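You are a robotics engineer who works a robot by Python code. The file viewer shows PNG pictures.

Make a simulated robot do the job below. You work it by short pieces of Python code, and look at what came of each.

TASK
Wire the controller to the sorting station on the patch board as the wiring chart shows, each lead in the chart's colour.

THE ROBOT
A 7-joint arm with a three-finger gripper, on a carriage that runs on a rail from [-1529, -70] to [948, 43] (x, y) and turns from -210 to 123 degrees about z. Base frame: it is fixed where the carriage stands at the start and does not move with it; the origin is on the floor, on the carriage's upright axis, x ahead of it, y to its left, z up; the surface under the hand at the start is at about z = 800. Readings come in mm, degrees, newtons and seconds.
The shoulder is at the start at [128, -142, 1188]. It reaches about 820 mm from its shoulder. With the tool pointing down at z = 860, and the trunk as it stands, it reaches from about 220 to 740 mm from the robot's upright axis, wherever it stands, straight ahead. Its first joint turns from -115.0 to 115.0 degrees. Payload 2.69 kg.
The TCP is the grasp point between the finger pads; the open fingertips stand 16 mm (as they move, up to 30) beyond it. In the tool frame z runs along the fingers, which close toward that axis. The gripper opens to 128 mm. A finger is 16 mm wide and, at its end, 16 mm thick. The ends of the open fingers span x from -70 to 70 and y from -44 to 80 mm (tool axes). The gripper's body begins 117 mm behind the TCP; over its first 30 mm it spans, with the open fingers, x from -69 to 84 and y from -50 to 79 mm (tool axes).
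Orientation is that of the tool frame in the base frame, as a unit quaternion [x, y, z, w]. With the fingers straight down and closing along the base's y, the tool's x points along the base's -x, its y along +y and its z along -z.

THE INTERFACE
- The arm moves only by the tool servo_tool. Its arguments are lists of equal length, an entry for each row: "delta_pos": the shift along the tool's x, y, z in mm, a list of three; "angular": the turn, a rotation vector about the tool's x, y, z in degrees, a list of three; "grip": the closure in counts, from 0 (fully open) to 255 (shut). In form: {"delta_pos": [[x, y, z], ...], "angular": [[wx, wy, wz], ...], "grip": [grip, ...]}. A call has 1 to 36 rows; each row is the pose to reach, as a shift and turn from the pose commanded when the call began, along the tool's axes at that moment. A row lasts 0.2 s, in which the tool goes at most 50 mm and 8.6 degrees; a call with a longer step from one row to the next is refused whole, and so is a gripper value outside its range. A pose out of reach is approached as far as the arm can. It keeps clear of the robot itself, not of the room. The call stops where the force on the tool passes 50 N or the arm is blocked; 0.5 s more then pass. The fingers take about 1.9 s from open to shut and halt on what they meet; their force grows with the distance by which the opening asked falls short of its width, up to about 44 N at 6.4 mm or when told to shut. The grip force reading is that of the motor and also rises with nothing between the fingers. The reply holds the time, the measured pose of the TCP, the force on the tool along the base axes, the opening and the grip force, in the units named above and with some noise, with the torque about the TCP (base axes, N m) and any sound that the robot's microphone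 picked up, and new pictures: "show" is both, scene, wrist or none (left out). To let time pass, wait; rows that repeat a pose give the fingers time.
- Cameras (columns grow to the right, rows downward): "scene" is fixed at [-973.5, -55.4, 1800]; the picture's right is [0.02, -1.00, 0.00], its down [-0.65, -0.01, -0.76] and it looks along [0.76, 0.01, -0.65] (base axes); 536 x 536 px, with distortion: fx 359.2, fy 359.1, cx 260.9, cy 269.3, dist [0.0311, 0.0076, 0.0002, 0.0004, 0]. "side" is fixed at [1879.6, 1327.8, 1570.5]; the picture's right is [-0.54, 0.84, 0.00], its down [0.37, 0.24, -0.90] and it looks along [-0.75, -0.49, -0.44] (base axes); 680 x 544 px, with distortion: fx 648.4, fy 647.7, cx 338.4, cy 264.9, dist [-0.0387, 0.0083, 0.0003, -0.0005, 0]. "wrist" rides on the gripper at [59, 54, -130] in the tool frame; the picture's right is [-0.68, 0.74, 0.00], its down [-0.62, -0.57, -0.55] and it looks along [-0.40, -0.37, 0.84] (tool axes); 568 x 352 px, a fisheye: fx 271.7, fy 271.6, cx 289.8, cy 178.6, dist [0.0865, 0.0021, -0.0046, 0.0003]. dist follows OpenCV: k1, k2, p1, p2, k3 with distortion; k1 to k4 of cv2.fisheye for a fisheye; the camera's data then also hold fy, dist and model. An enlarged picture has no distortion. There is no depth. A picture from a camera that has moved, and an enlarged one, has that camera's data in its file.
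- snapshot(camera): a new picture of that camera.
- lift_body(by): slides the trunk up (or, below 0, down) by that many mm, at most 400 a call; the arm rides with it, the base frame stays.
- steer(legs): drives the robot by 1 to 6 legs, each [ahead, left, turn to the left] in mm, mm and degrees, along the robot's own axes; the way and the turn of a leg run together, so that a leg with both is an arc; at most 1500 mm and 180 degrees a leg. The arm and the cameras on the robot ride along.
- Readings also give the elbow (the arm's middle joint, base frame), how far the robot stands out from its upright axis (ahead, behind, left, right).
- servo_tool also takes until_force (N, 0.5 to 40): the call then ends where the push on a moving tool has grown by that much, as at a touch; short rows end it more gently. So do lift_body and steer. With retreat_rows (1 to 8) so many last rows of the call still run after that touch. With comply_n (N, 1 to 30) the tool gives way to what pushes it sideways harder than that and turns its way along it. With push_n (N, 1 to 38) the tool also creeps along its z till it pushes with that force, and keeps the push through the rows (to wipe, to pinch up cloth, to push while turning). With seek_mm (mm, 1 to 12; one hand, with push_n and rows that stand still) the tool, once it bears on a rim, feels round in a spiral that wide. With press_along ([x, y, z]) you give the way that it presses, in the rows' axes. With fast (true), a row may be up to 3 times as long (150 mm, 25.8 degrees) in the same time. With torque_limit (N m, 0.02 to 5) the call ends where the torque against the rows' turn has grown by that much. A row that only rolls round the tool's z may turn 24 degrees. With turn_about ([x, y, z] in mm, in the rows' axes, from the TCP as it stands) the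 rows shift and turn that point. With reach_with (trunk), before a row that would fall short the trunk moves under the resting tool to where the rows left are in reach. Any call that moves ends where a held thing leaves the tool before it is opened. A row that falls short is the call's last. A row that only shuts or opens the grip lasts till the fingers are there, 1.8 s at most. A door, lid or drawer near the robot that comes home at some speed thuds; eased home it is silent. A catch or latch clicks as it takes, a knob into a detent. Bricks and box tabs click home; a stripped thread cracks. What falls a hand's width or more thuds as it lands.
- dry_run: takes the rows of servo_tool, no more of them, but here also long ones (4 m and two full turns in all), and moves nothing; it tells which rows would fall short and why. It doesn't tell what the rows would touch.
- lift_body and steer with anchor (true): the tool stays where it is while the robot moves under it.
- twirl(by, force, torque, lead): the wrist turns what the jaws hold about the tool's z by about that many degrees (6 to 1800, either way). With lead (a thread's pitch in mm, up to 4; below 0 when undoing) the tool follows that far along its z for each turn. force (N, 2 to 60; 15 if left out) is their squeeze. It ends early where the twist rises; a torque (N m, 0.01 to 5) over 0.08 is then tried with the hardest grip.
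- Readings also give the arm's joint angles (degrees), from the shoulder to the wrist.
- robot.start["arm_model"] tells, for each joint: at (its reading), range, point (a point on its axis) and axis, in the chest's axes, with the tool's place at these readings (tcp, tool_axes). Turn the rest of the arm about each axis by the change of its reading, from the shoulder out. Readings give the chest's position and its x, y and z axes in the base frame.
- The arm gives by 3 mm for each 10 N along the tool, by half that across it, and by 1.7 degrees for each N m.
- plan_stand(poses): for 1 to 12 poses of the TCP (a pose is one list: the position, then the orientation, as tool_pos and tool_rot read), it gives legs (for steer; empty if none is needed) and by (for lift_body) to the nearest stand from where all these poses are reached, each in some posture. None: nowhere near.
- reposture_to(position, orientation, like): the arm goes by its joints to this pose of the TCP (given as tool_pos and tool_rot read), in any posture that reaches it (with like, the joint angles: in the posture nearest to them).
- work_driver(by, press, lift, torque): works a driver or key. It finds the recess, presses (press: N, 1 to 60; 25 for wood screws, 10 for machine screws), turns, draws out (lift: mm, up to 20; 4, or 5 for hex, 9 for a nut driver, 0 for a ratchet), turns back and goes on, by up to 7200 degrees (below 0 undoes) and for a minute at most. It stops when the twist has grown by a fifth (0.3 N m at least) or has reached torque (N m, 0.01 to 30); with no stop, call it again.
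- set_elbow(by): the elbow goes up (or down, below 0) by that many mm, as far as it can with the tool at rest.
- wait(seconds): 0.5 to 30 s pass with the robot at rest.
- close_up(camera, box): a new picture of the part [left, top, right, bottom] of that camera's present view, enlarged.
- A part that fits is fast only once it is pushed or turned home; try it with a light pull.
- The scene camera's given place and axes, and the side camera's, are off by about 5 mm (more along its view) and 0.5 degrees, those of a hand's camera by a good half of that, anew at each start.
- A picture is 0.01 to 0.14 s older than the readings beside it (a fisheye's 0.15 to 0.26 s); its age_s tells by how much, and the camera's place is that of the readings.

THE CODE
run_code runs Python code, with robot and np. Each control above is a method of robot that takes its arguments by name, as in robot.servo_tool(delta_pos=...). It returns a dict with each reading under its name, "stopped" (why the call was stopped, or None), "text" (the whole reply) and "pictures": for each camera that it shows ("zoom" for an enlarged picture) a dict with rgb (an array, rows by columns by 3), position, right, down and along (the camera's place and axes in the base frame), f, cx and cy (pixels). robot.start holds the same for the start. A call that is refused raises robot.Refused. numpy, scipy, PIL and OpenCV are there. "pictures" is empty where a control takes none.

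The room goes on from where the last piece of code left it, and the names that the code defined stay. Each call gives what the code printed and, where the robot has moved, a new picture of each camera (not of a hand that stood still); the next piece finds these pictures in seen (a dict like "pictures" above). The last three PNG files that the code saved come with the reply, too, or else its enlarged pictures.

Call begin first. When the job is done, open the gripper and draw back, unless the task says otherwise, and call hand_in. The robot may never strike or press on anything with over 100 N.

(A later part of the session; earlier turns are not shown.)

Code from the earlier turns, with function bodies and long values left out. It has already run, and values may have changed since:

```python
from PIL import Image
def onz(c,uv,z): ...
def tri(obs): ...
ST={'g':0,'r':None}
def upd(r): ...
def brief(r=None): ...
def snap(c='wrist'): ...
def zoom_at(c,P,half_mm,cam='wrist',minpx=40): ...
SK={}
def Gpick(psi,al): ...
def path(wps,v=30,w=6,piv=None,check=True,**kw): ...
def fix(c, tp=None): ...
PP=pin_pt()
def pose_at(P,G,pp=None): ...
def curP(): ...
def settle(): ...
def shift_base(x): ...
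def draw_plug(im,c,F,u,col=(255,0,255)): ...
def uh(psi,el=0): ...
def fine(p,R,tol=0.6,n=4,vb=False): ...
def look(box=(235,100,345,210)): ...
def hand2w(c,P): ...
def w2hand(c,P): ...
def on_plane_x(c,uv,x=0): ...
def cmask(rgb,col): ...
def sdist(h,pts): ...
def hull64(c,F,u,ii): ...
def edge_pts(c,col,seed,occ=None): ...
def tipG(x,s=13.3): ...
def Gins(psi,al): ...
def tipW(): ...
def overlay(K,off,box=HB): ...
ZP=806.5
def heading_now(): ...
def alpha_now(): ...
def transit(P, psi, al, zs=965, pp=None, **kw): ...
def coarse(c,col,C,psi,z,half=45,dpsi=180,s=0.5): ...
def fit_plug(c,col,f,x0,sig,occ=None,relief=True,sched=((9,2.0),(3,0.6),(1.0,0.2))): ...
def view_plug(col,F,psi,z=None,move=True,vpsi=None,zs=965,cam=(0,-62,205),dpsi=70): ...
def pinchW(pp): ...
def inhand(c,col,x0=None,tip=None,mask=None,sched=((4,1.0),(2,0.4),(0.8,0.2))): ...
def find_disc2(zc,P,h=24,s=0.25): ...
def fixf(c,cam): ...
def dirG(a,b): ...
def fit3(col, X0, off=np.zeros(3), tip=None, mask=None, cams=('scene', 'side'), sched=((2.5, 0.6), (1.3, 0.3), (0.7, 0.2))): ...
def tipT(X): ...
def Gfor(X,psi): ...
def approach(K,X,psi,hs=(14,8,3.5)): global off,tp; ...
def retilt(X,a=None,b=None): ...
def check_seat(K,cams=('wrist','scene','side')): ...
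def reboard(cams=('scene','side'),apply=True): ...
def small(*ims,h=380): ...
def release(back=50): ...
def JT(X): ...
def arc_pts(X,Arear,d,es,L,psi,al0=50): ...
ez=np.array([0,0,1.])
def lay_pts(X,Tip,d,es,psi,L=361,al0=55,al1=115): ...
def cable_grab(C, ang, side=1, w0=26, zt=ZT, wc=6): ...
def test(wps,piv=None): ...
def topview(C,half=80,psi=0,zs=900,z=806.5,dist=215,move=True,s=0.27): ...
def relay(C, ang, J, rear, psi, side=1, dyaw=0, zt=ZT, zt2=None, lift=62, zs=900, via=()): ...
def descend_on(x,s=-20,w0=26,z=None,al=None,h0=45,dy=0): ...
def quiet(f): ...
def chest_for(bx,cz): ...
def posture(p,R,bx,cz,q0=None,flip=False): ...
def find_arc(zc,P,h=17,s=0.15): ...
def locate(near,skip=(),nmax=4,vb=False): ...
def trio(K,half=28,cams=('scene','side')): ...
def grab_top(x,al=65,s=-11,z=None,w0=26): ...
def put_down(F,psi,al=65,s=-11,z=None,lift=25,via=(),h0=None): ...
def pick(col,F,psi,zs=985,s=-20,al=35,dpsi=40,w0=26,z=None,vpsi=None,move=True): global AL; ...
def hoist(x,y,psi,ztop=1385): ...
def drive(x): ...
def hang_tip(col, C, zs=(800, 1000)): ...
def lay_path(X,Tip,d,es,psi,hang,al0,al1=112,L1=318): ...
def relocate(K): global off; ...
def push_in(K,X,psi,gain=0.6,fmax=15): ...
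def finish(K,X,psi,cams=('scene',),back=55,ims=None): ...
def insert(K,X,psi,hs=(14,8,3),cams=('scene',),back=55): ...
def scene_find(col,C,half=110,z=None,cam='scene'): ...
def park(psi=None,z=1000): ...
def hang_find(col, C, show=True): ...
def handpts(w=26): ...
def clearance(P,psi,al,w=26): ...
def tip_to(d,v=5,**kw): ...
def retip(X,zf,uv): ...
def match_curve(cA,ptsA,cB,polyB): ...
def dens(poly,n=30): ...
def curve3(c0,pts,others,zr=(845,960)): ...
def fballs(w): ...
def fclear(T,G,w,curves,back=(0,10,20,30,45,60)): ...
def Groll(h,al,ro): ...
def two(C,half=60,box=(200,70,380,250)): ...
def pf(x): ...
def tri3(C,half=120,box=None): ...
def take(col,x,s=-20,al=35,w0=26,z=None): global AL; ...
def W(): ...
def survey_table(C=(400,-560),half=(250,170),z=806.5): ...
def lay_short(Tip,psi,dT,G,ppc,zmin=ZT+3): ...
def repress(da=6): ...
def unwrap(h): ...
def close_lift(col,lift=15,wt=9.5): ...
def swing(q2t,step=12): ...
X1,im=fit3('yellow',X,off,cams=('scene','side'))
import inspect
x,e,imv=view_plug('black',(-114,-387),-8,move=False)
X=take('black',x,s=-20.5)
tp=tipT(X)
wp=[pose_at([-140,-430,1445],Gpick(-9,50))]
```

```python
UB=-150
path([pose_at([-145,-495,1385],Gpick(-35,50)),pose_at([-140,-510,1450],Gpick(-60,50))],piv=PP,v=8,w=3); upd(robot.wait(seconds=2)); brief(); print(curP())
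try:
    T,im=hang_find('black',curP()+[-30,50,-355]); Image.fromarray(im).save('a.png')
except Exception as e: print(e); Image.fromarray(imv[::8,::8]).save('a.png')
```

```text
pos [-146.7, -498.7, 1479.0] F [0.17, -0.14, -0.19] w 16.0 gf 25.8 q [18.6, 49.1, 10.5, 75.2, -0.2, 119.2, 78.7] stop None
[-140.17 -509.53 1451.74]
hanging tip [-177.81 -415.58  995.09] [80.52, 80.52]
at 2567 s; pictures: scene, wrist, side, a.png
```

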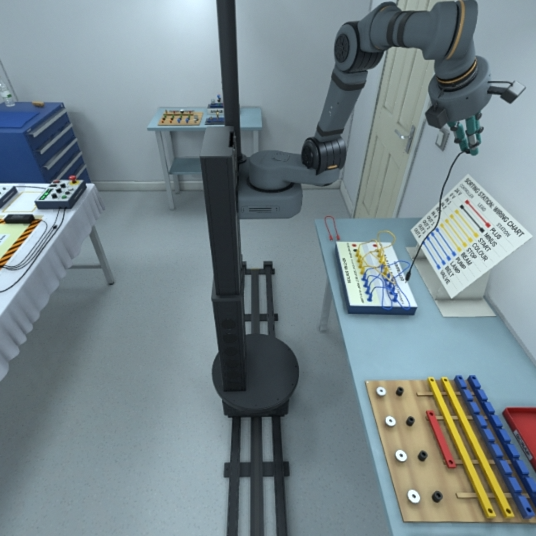

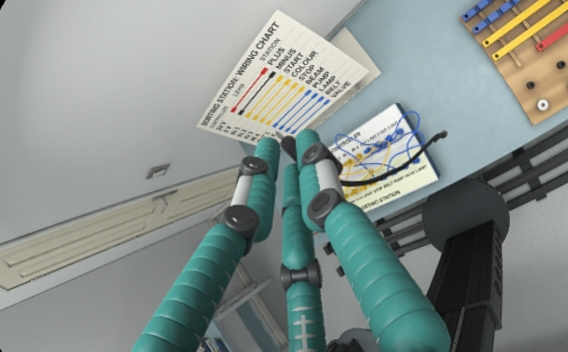

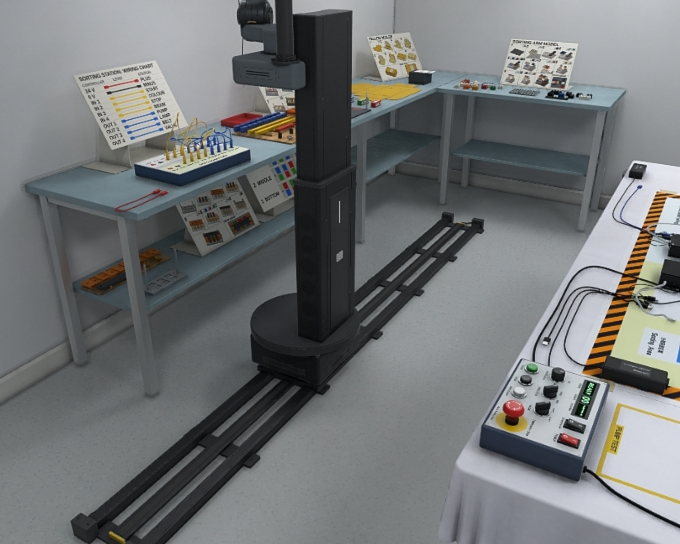

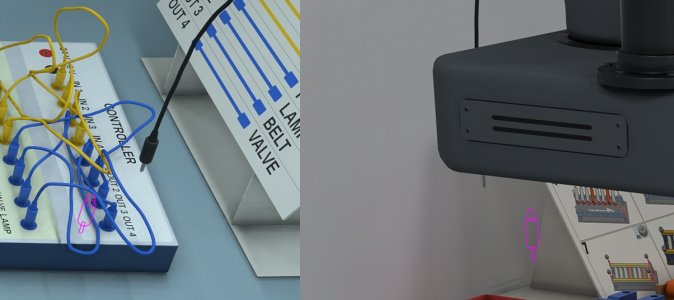

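```python
drive(540); upd(robot.wait(seconds=1)); print(curP()); brief()
wp=[pose_at([400,-490,1440],Gpick(-65,50)),pose_at([465,-490,1430],Gpick(-70,52))]
print(test(wp,PP))
path(wp,piv=PP,v=10,w=3); upd(robot.wait(seconds=2)); brief(); print(curP())
T,im=hang_find('black',curP()+[-20,55,-355]); Image.fromarray(im).save('a.png')
```

```text
base [543.7, 23.4, -86.9] None
[ 317.17 -487.53 1452.82]
pos [310.9, -476.6, 1480.1] F [0.17, 0.25, -0.25] w 16.0 gf 26.3 q [18.4, 49.5, 10.2, 75.5, 0.0, 118.7, 79.0] stop None
('every row is in reach', [-8.0, 65.0, -11.0, 104.0, 9.0, 93.0, 103.0])
pos [461.6, -479.5, 1457.6] F [0.01, -0.05, -0.43] w 16.0 gf 26.5 q [-7.1, 64.0, -10.8, 103.8, 9.7, 92.8, 103.3] stop None
[ 465.64 -490.56 1429.95]
hanging tip [ 466.25 -463.74 1078.95] [47.52, 47.52]
at 2582 s; pictures: scene, wrist, side, a.png
```

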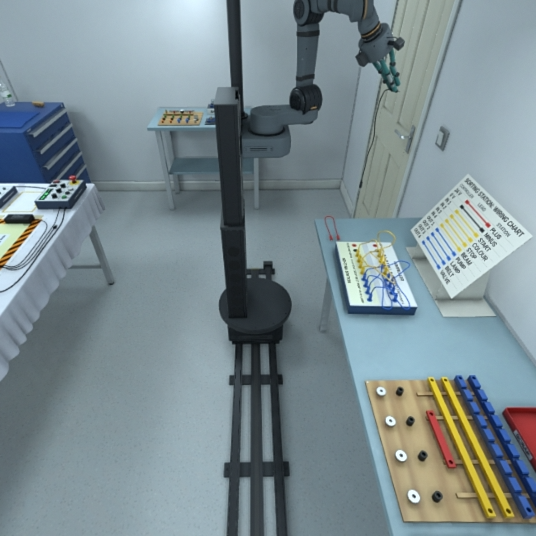

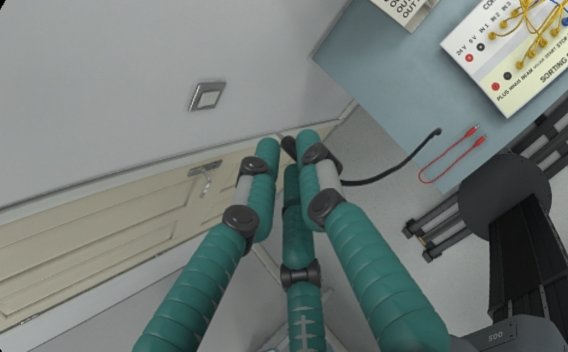

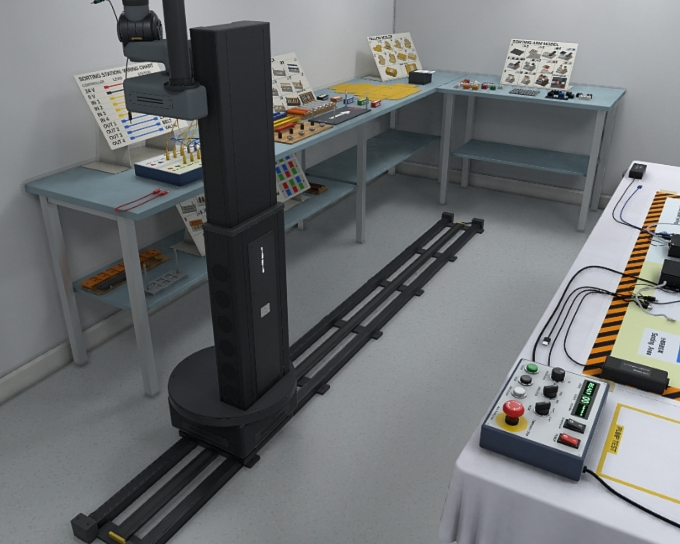

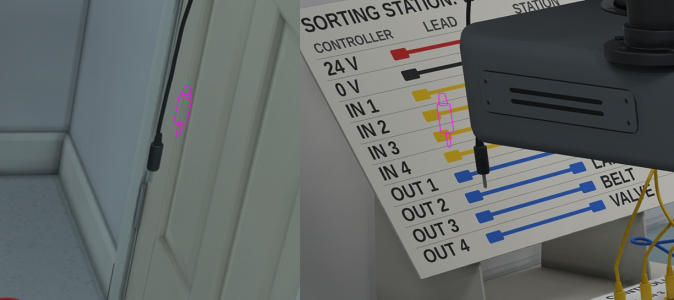

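```python
path([pose_at([455,-520,1430],Gpick(-72,55))],piv=PP,v=8,w=3)
upd(robot.lift_body(by=-190,until_force=5)); upd(robot.wait(seconds=2)); print(curP(),ST['r']['chest position'])
T,im=hang_find('black',curP()+[-20,60,-355]); Image.fromarray(im).save('a.png')
```

```text
[ 456.22 -519.78 1240.09] [543.4, 24.6, 1175.4]
hanging tip [ 482.45 -488.52  857.16] [24.07, 24.07]
at 2599 s; pictures: scene, wrist, side, a.png
```

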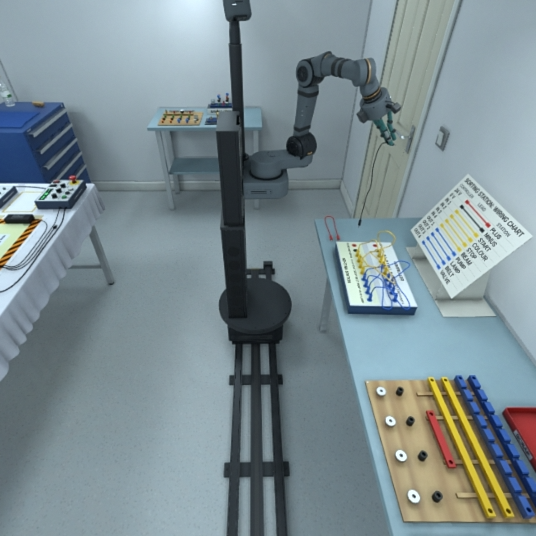

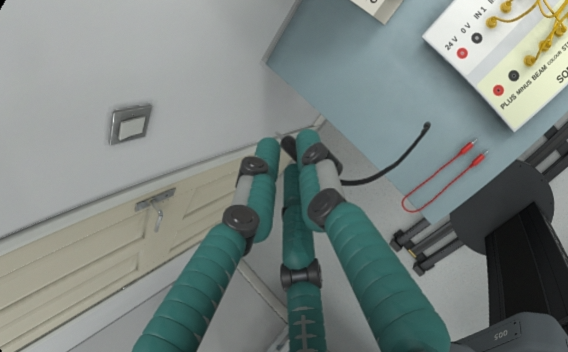

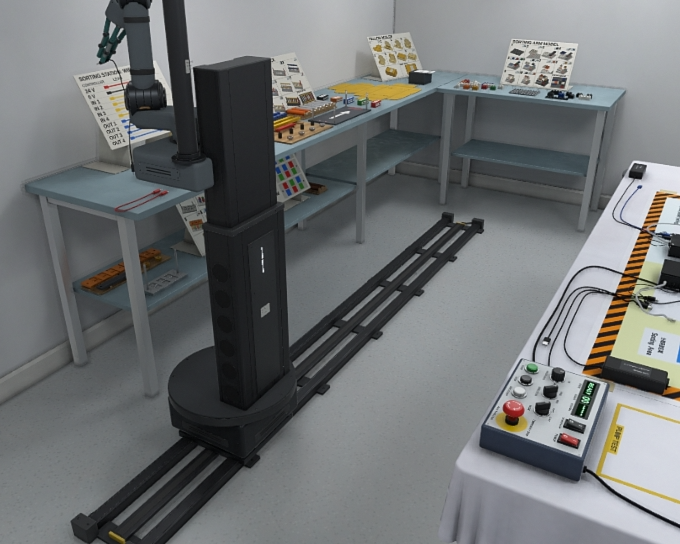

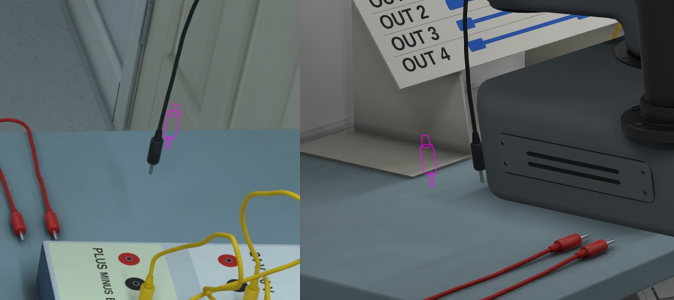

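```python
def hang_views(C,half=130):
    V=[]
    for cam in ('scene','side'):
        c=fixf(snap(cam),cam); V.append(fixf(zoom_at(c,C,half,cam),cam))
    return V
V=hang_views(curP()+[-20,60,-355]); print([v['rgb'].shape for v in V])
s0=V[0]['rgb'].shape[0]/300; s1=V[1]['rgb'].shape[0]/300; w0=V[0]['rgb'].shape[1]/s0
T,e=tri([(V[0],np.array([150.5,174])*s0),(V[1],np.array([482-w0,183])*s1)]); print(T,e)
ims=[]
for z in V: im=z['rgb'].copy(); draw_plug(im,z,T+[0,0,13.3],-ez); ims.append(im)
Image.fromarray(small(*ims,h=450)).save('a.png')
hang=pinchW(JT(X))-T; print(hang)
Tip=[440,-440]
wp=lay_path(X,Tip,287,[90,84,78,72,66,58,50,42,34,26],-73,hang,55)
for p,R in wp: print(np.round(p+R.apply(PP)))
print(test(wp,PP))
```

```text
[(536, 536, 3), (545, 680, 3)]
[ 442.44 -466.5   853.43] [0.01, 0.01]
[  9.28 -39.52 392.27]
[ 454. -493. 1185.]
[ 468. -540. 1179.]
[ 482. -583. 1161.]
[ 493. -620. 1132.]
[ 502. -647. 1096.]
[ 511. -675. 1068.]
[ 519. -700. 1038.]
[ 526. -722. 1006.]
[ 533. -745.  970.]
[ 539. -764.  931.]
('would fall short: row 15, 16, 17, 18, 19, 20 (row 15: the arm is stretched; short by 12.0 mm and 2.0 degrees; no clear posture reaches the last pose from here; with reach_with the robot looks for a pl', [11.0, -12.0, 75.0, 13.0, -45.0, 123.0, 154.0])
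at 2599 s; pictures: scene, wrist, side, a.png
```

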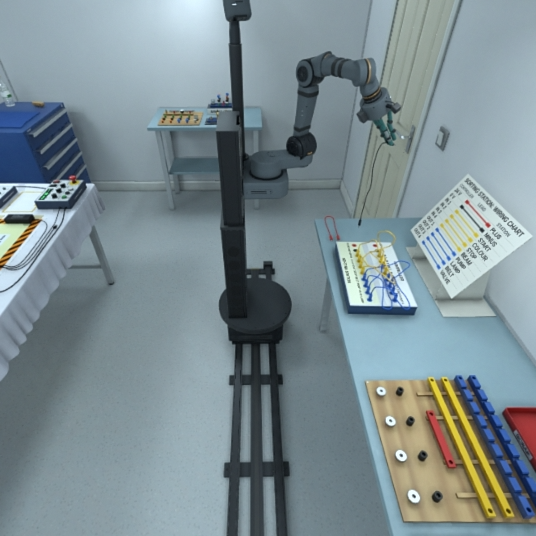

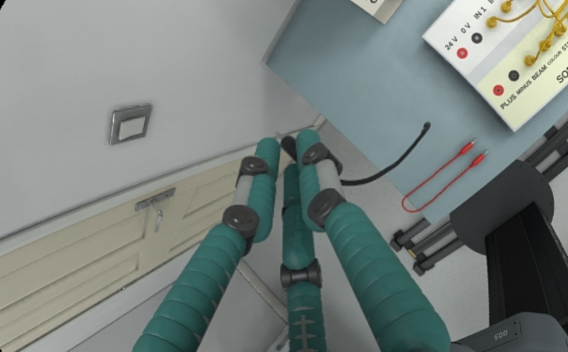

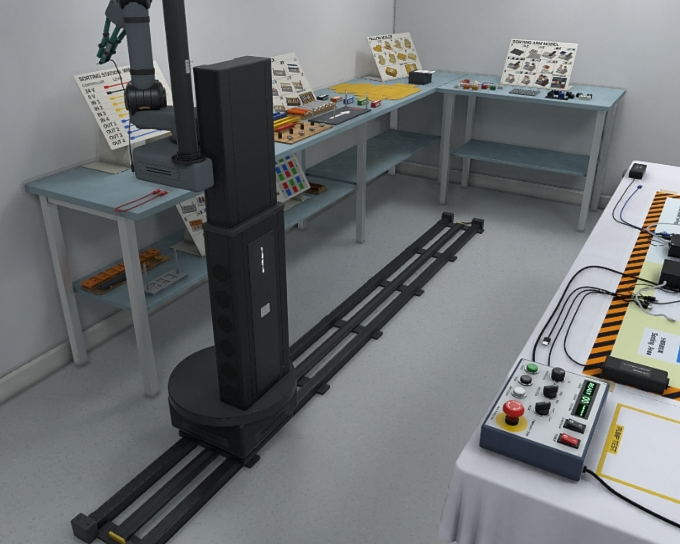

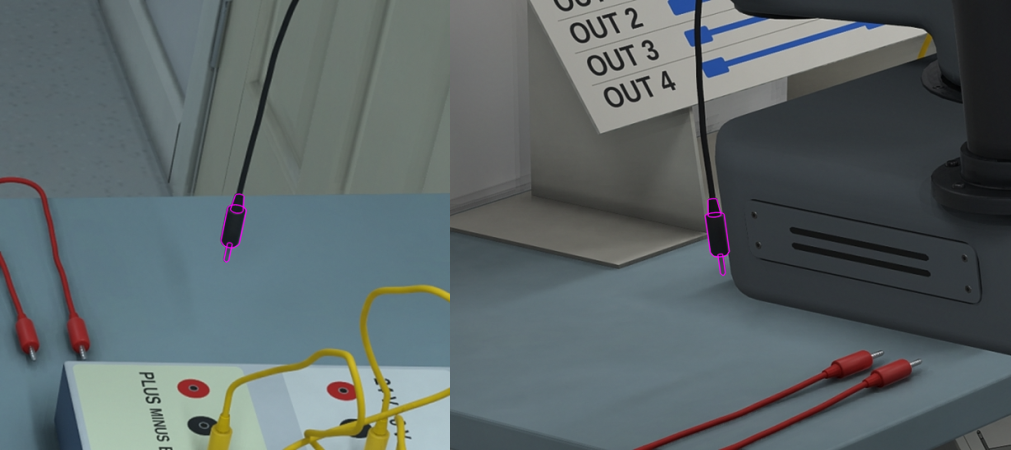

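```python
Tip=[432,-442]
wp=lay_path(X,Tip,298,[90,86,82,78,72,66,58,52],-68,hang,55)
for p,R in wp: print(np.round(p+R.apply(PP)))
print(test(wp,PP))
p,R=wp[0]; path([(p+[0,0,25],R)],piv=PP,v=8,w=3); upd(robot.wait(seconds=2))
path(wp,piv=PP,v=8,w=3); settle(); brief()
V=hang_views([450,-500,850],130); Image.fromarray(small(*[v['rgb'] for v in V],h=450)).save('a.png')
```

```text
[ 447. -495. 1185.]
[ 463. -524. 1183.]
[ 479. -552. 1174.]
[ 493. -577. 1161.]
[ 512. -610. 1132.]
[ 527. -635. 1096.]
[ 542. -660. 1068.]
[ 553. -677. 1046.]
('every row is in reach', [-15.0, 25.0, 44.0, 56.0, -21.0, 86.0, 155.0])
pos [556.0, -681.6, 1075.9] F [0.2, 0.02, -0.04] w 15.8 gf 26.6 q [-15.1, 25.4, 43.9, 56.5, -20.2, 85.4, 155.0] stop None
at 2613 s; pictures: scene, wrist, side, a.png
```

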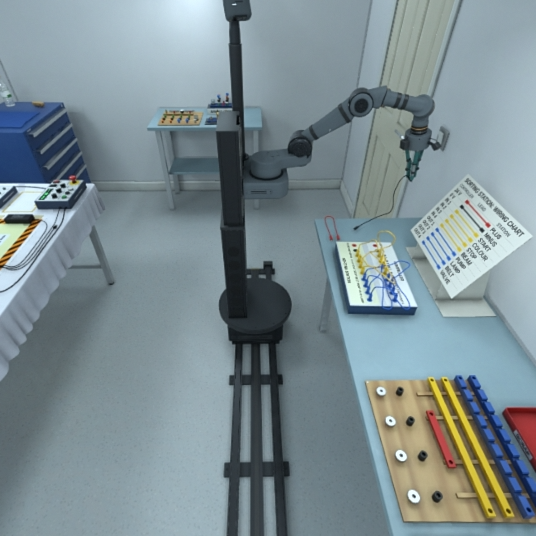

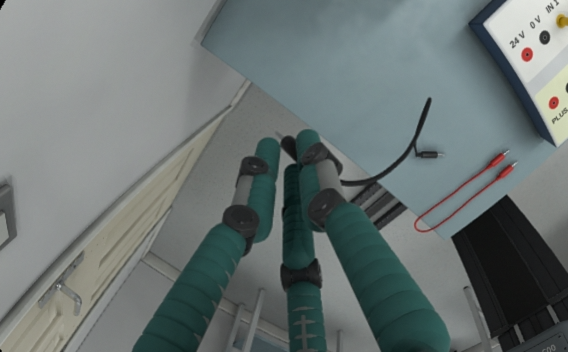

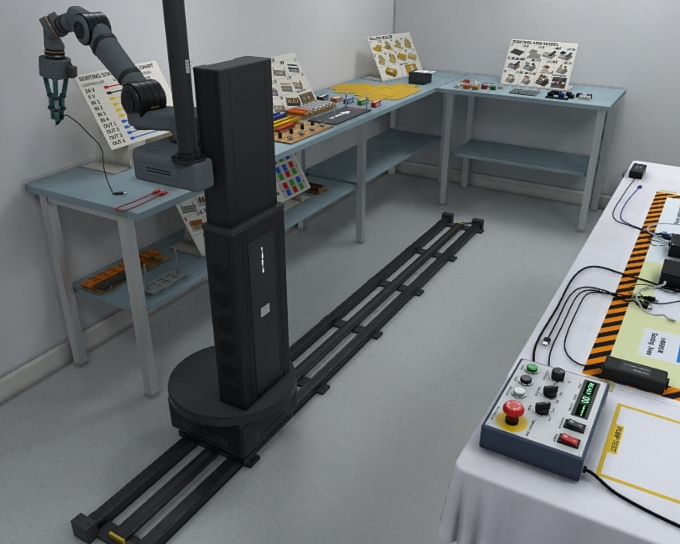

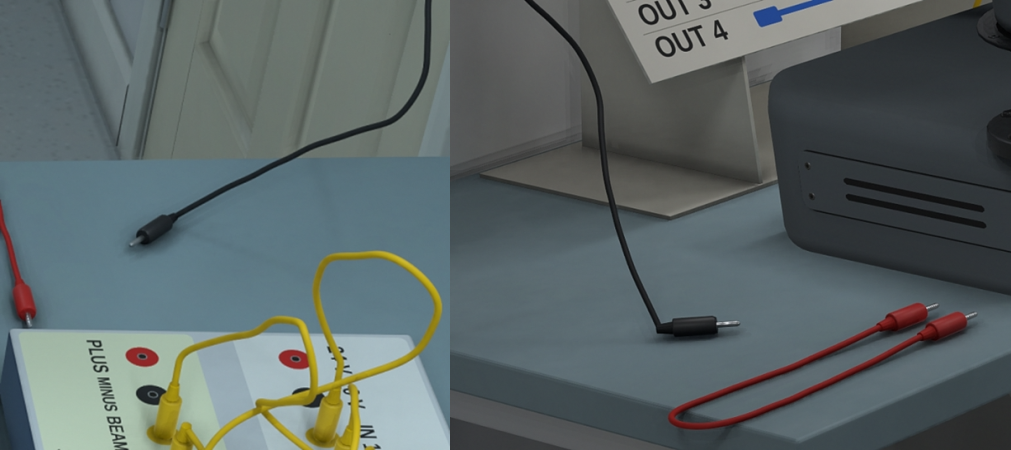

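```python
s0=V[0]['rgb'].shape[0]/450
print('tip',onz(V[0],np.array([130,246])*s0,ZP),'joint',onz(V[0],np.array([177,215])*s0,ZP))
wp=[pose_at([540,-675,1010],Gpick(-68,95)),pose_at([500,-665,975],Gpick(-66,100)),pose_at([440,-630,955],Gpick(-62,108))]
print(test(wp,PP)); path(wp,piv=PP,v=8,w=3); settle(); brief()
upd(robot.lift_body(by=1126-ST['r']['chest position'][2],anchor=True))
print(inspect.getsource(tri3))
V=hang_views([330,-530,890],170); Image.fromarray(small(*[v['rgb'] for v in V],h=520)).save('a.png')
```

```text
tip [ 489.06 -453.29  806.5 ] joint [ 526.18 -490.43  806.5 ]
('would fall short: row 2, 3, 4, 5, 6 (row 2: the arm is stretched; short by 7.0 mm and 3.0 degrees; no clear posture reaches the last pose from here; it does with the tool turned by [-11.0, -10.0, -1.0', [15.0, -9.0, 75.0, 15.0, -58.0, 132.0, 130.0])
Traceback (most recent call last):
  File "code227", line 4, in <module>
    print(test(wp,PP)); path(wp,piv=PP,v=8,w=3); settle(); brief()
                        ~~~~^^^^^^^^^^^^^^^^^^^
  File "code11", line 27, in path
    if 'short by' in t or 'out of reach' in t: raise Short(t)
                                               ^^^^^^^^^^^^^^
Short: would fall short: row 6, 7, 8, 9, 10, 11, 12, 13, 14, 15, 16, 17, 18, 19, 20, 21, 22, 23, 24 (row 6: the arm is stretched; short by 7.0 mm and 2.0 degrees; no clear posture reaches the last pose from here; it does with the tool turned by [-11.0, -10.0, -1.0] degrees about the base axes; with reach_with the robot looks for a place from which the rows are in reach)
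at 2613 s; pictures: scene, wrist, side
```

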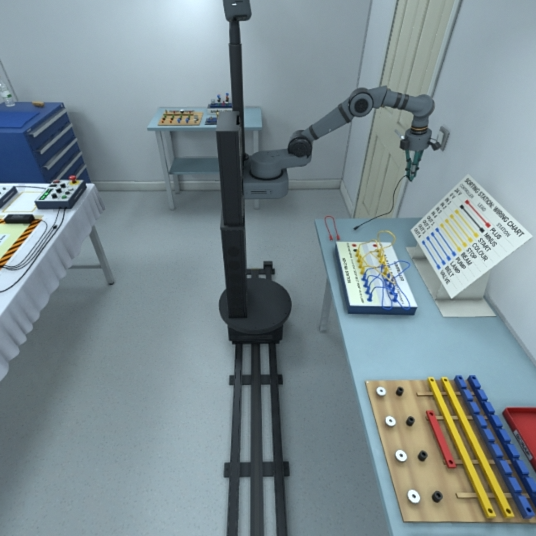

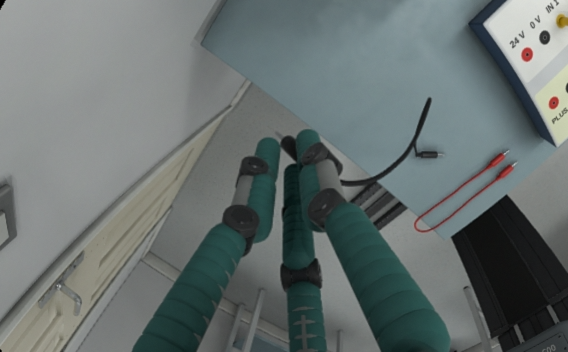

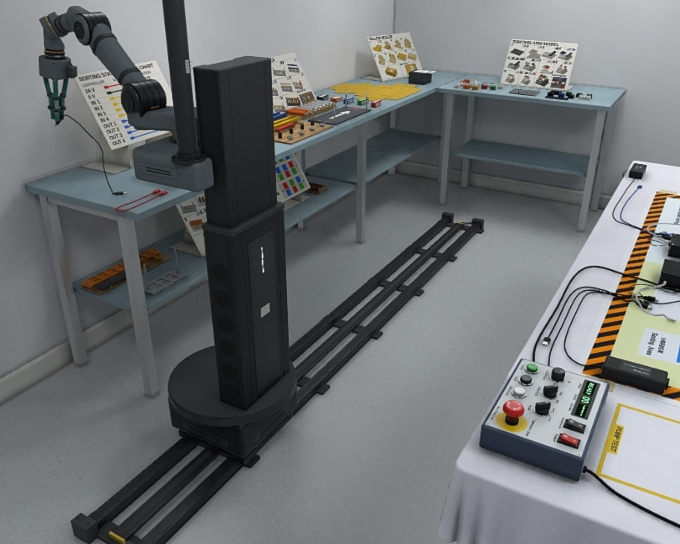

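```python
for P in ([440,-470,806],[480,-500,806]):
  for psi in (70,90,110,130,150):
    p,R=pose_at(P,Gpick(psi,35))
    o=[]
    for bx in (100,250,400,550,700,850):
        s,q,e=posture(p,R,bx,1125); o.append((bx,round(s)))
    print(P,psi,o,clearance(P,psi,35))
Image.fromarray(imv[::8,::8]).save('a.png')
```

```text
[440, -470, 806] 70 [(100, -266), (250, 8), (400, 5), (550, -677), (700, -771), (850, -1391)] {'board': 26.7, 'plug': (112.9, 'IN1'), 'chart': 32.4}
[440, -470, 806] 90 [(100, -653), (250, -318), (400, -421), (550, -392), (700, -610), (850, -1156)] {'board': None, 'plug': (159.4, 'IN1'), 'chart': 999}
[440, -470, 806] 110 [(100, -906), (250, -645), (400, -238), (550, -45), (700, -282), (850, -739)] {'board': None, 'plug': (176.6, 'IN1'), 'chart': 999}
[440, -470, 806] 130 [(100, -952), (250, -413), (400, 28), (550, 43), (700, 34), (850, -196)] {'board': None, 'plug': (181.6, 'IN1'), 'chart': 999}
[440, -470, 806] 150 [(100, -876), (250, -124), (400, 53), (550, 63), (700, 62), (850, 54)] {'board': None, 'plug': (183.8, 'BEAM'), 'chart': 999}
[480, -500, 806] 70 [(100, -570), (250, -300), (400, -251), (550, -574), (700, -863), (850, -1435)] {'board': None, 'plug': (162.3, 'IN1'), 'chart': 21.0}
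[480, -500, 806] 90 [(100, -1026), (250, -578), (400, -562), (550, -487), (700, -740), (850, -1203)] {'board': None, 'plug': (203.5, 'IN1'), 'chart': 999}
[480, -500, 806] 110 [(100, -1190), (250, -709), (400, -518), (550, -285), (700, -463), (850, -816)] {'board': None, 'plug': (215.0, 'IN1'), 'chart': 999}
[480, -500, 806] 130 [(100, -1326), (250, -693), (400, -208), (550, 13), (700, -6), (850, -307)] {'board': None, 'plug': (219.6, 'IN1'), 'chart': 999}
[480, -500, 806] 150 [(100, -1194), (250, -520), (400, 25), (550, 54), (700, 59), (850, 45)] {'board': None, 'plug': (220.3, 'IN1'), 'chart': 999}
at 2613 s; pictures: a.png
```

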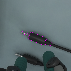

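```python
wp=[pose_at([545,-640,1110],Gpick(-68,76)),pose_at([535,-590,1170],Gpick(-68,62)),pose_at([530,-550,1215],Gpick(-68,55)),pose_at([510,-620,1220],Gpick(-68,55))]
print(test(wp,PP)); path(wp,piv=PP,v=8,w=3); upd(robot.wait(seconds=3)); brief()
V=hang_views([500,-570,880],130); Image.fromarray(small(*[v['rgb'] for v in V],h=450)).save('a.png')
```

```text
('every row is in reach', [-15.0, 46.0, 9.0, 84.0, 7.0, 78.0, 131.0])
pos [505.9, -610.9, 1249.0] F [-0.06, 0.13, -0.26] w 15.9 gf 27.0 q [-14.4, 45.7, 8.8, 84.4, 7.2, 77.2, 130.9] stop None
at 2629 s; pictures: scene, wrist, side, a.png
```

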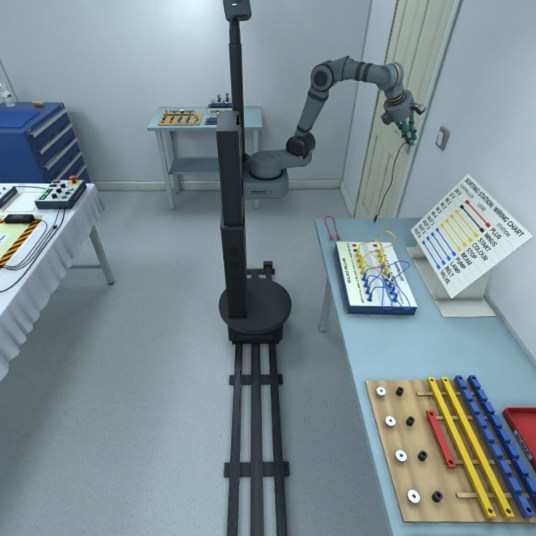

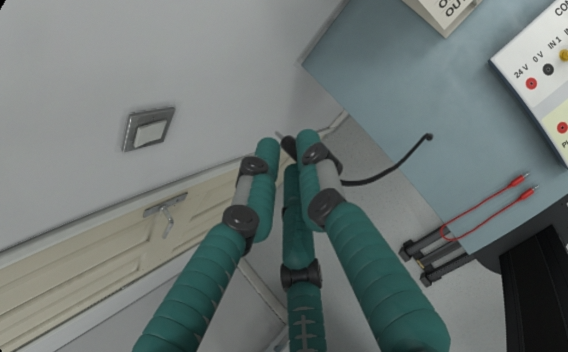

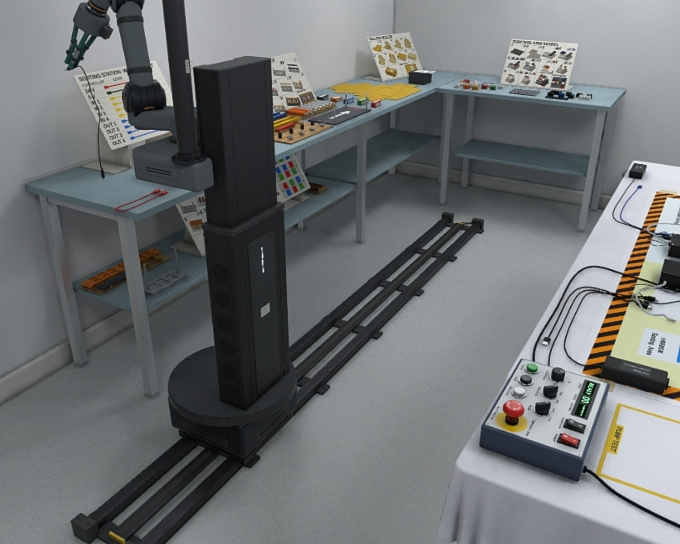

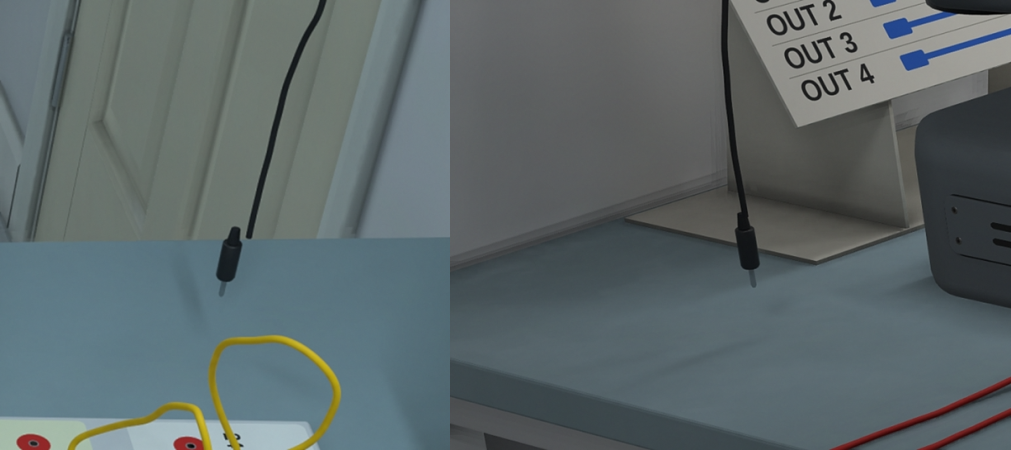

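```python
ims=[]
for i in range(3):
    upd(robot.wait(seconds=1.1))
    V=hang_views([495,-570,865],60); ims.append(small(*[v['rgb'] for v in V],h=280))
Image.fromarray(np.vstack(ims)).save('a.png'); brief()
c=fix(snap()); z=zoom_at(c,np.array([495,-570,865.]),60); Image.fromarray(z['rgb']).save('b.png')
```

```text
pos [505.9, -610.9, 1249.0] F [0.35, 0.06, -0.14] w 15.9 gf 27.1 q [-14.4, 45.7, 8.8, 84.4, 7.2, 77.2, 130.9] stop None
at 2638 s; pictures: scene, wrist, side, a.png, b.png
```

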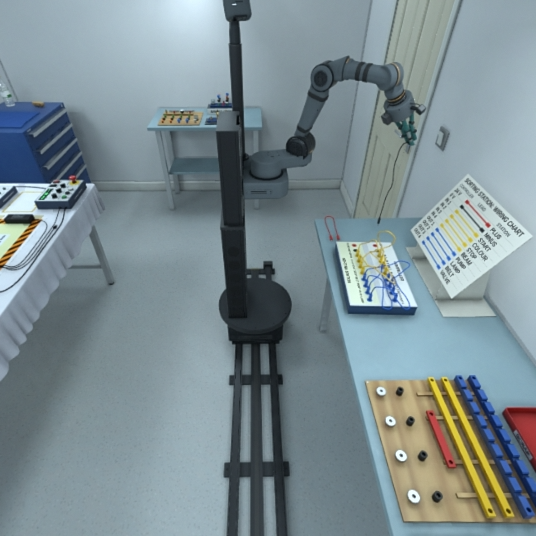

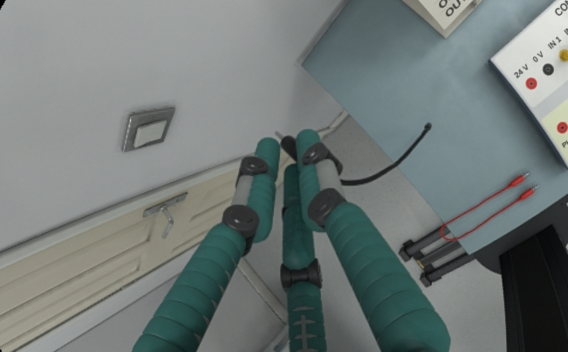

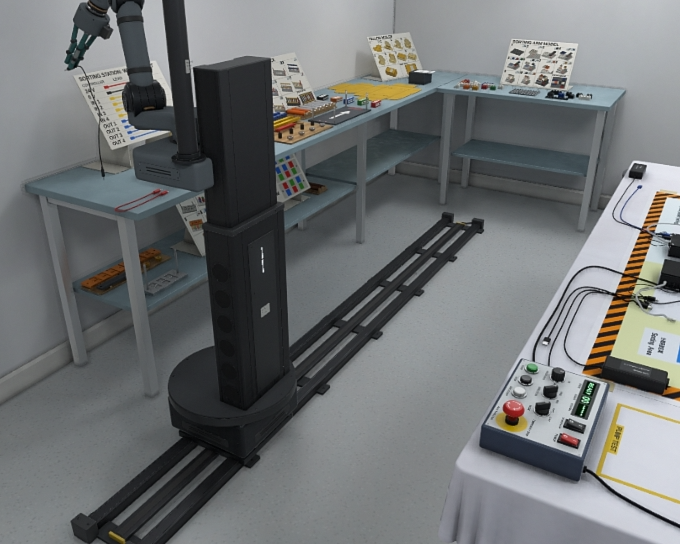

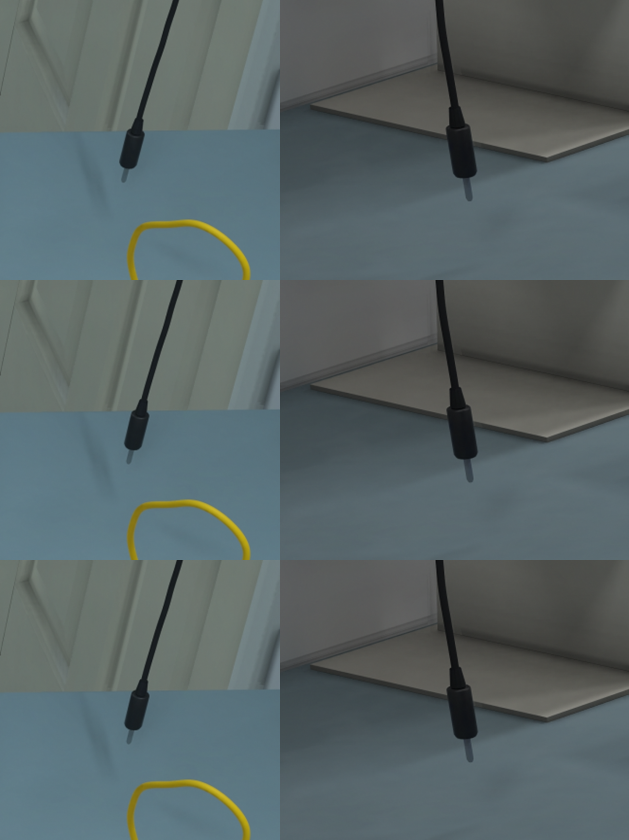

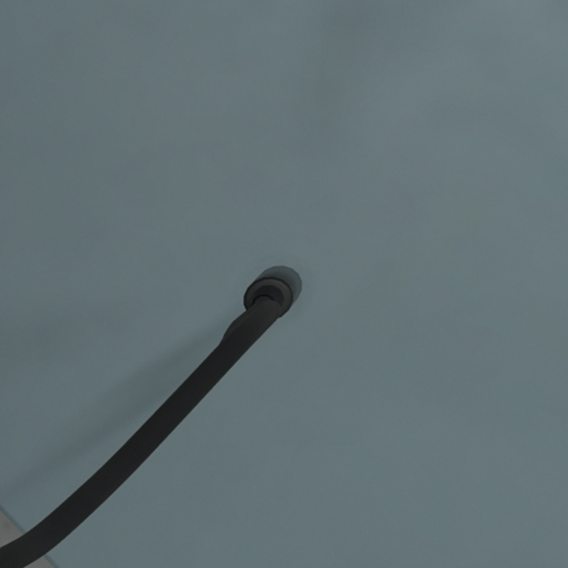

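```python
s0=V[0]['rgb'].shape[0]/280; s1=V[1]['rgb'].shape[0]/280
T,e=tri([(V[0],np.array([129.5,742-560])*s0),(V[1],np.array([471-280,762-560])*s1)]); print(T,e)
hang=pinchW(JT(X))-T; print(hang)
Tip=[495,-590]
wp=lay_path(X,Tip,112,[90,87,84,81,78,72,66],-68,hang,55,al1=80)
for p,R in wp: print(np.round(p+R.apply(PP)))
print(test(wp,PP))
p,R=wp[0]; path([(p+[0,0,18],R)],piv=PP,v=4,w=3); upd(robot.wait(seconds=4))
path(wp,piv=PP,v=6,w=3); settle(); brief()
V=hang_views([470,-540,850],130); Image.fromarray(small(*[v['rgb'] for v in V],h=450)).save('a.png')
```

```text
[ 492.81 -568.81  832.08] [0.54, 0.54]
[ 11.41 -38.18 394.19]
[ 512. -642. 1187.]
[ 501. -614. 1186.]
[ 490. -587. 1181.]
[ 480. -561. 1173.]
[ 470. -536. 1162.]
[ 452. -491. 1134.]
[ 438. -454. 1098.]
('every row is in reach', [-7.0, 67.0, -4.0, 127.0, 18.0, 67.0, 93.0])
pos [433.8, -448.0, 1128.6] F [-0.15, 0.16, -0.27] w 15.9 gf 27.2 q [-6.3, 66.4, -4.2, 126.8, 18.3, 66.8, 92.1] stop None
at 2655 s; pictures: scene, wrist, side, a.png
```

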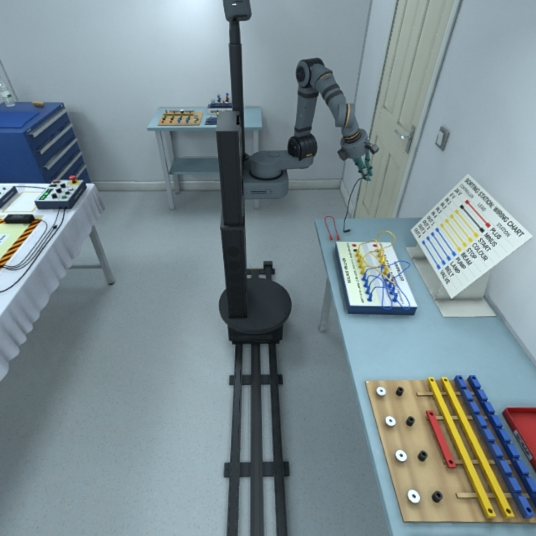

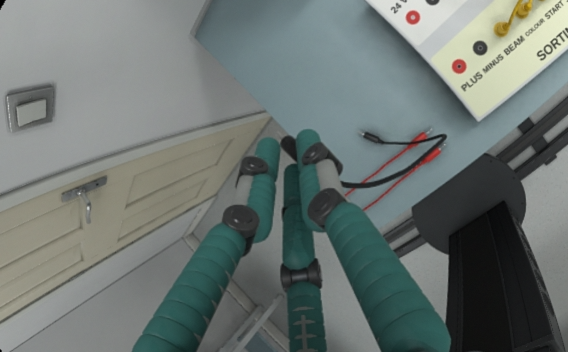

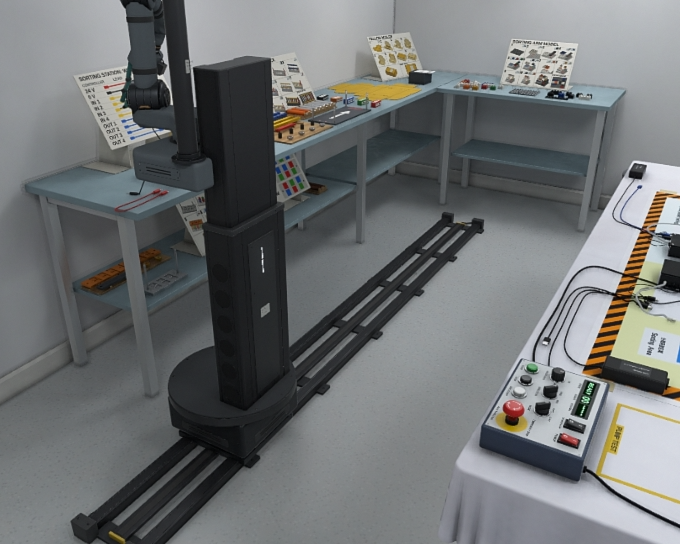

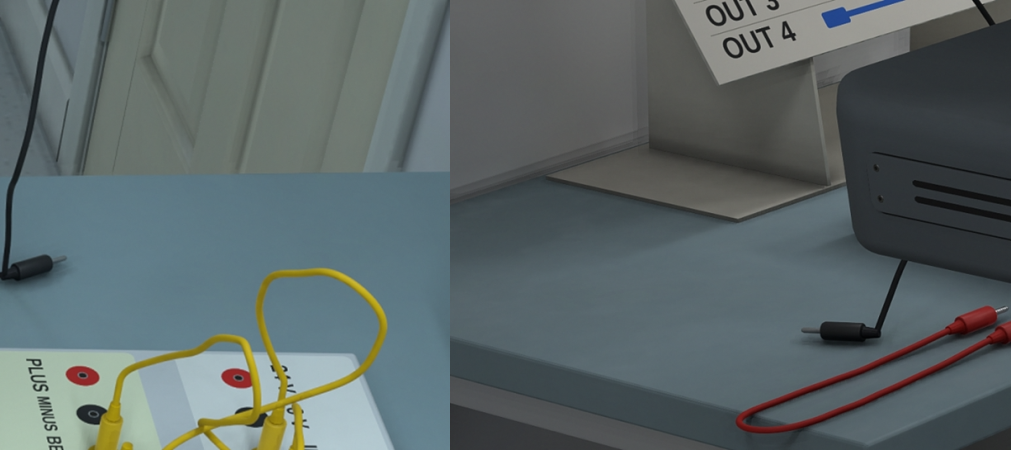

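```python
wp=[pose_at([470,-465,1160],Gpick(-68,55)),pose_at([480,-480,1215],Gpick(-68,55)),pose_at([505,-640,1215],Gpick(-68,55))]
print(test(wp,PP)); path(wp[:2],piv=PP,v=8,w=3); upd(robot.wait(seconds=2)); path(wp[2:],piv=PP,v=5,w=3); upd(robot.wait(seconds=8))
P0=np.array([505,-640,1215-27.])
wp=[pose_at(P0+uh(115)*a-[0,0,b],Gpick(-68,55)) for a,b in ((0,0),(14,4),(32,16),(52,38),(66,62))]
path(wp,piv=PP,v=4,w=3); settle(); brief()
V=hang_views([470,-560,850],130); Image.fromarray(small(*[v['rgb'] for v in V],h=450)).save('a.png')
```

```text
('every row is in reach', [-15.0, 46.0, 13.0, 79.0, 6.0, 78.0, 132.0])
pos [472.8, -571.0, 1155.3] F [0.08, -0.15, 0.25] w 15.9 gf 27.2 q [-23.5, 66.3, 11.7, 102.5, 21.2, 63.2, 111.4] stop None
at 2687 s; pictures: scene, wrist, side, a.png
```

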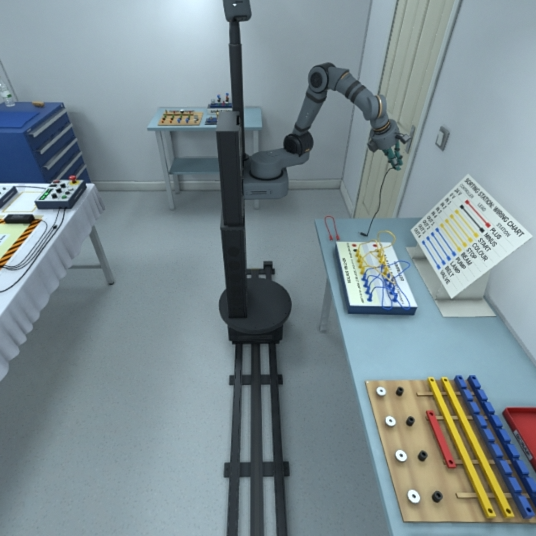

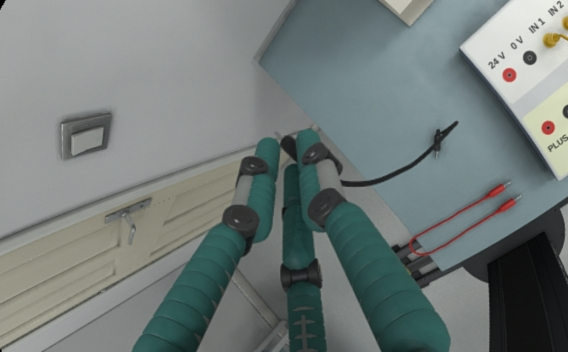

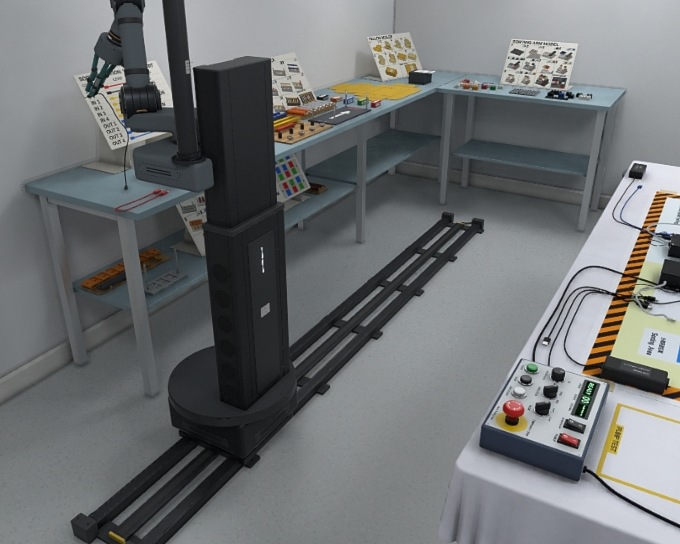

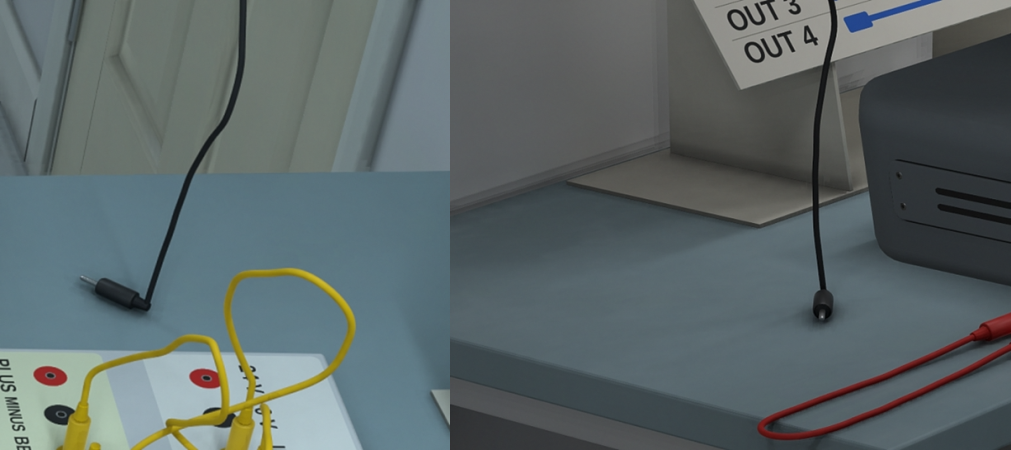

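```python
upd(robot.lift_body(by=1126-ST['r']['chest position'][2],anchor=True)); shift_base(490)
wp=[pose_at([440,-590,1060],Gpick(-66,76)),pose_at([395,-580,1000],Gpick(-64,95)),pose_at([345,-550,955],Gpick(-62,112))]
print(test(wp,PP)); path(wp,piv=PP,v=8,w=3); settle(); brief()
V=hang_views([360,-510,880],150); Image.fromarray(small(*[v['rgb'] for v in V],h=500)).save('a.png')
```

```text
base [488.4, 25.2, -86.7] None
('every row is in reach', [-7.0, 24.0, 52.0, 56.0, -49.0, 108.0, 136.0])
pos [353.1, -566.2, 977.6] F [0.08, 0.19, 0.08] w 15.9 gf 26.8 q [-6.0, 23.2, 52.0, 55.8, -49.0, 108.0, 136.1] stop None
at 2699 s; pictures: scene, wrist, side, a.png
```

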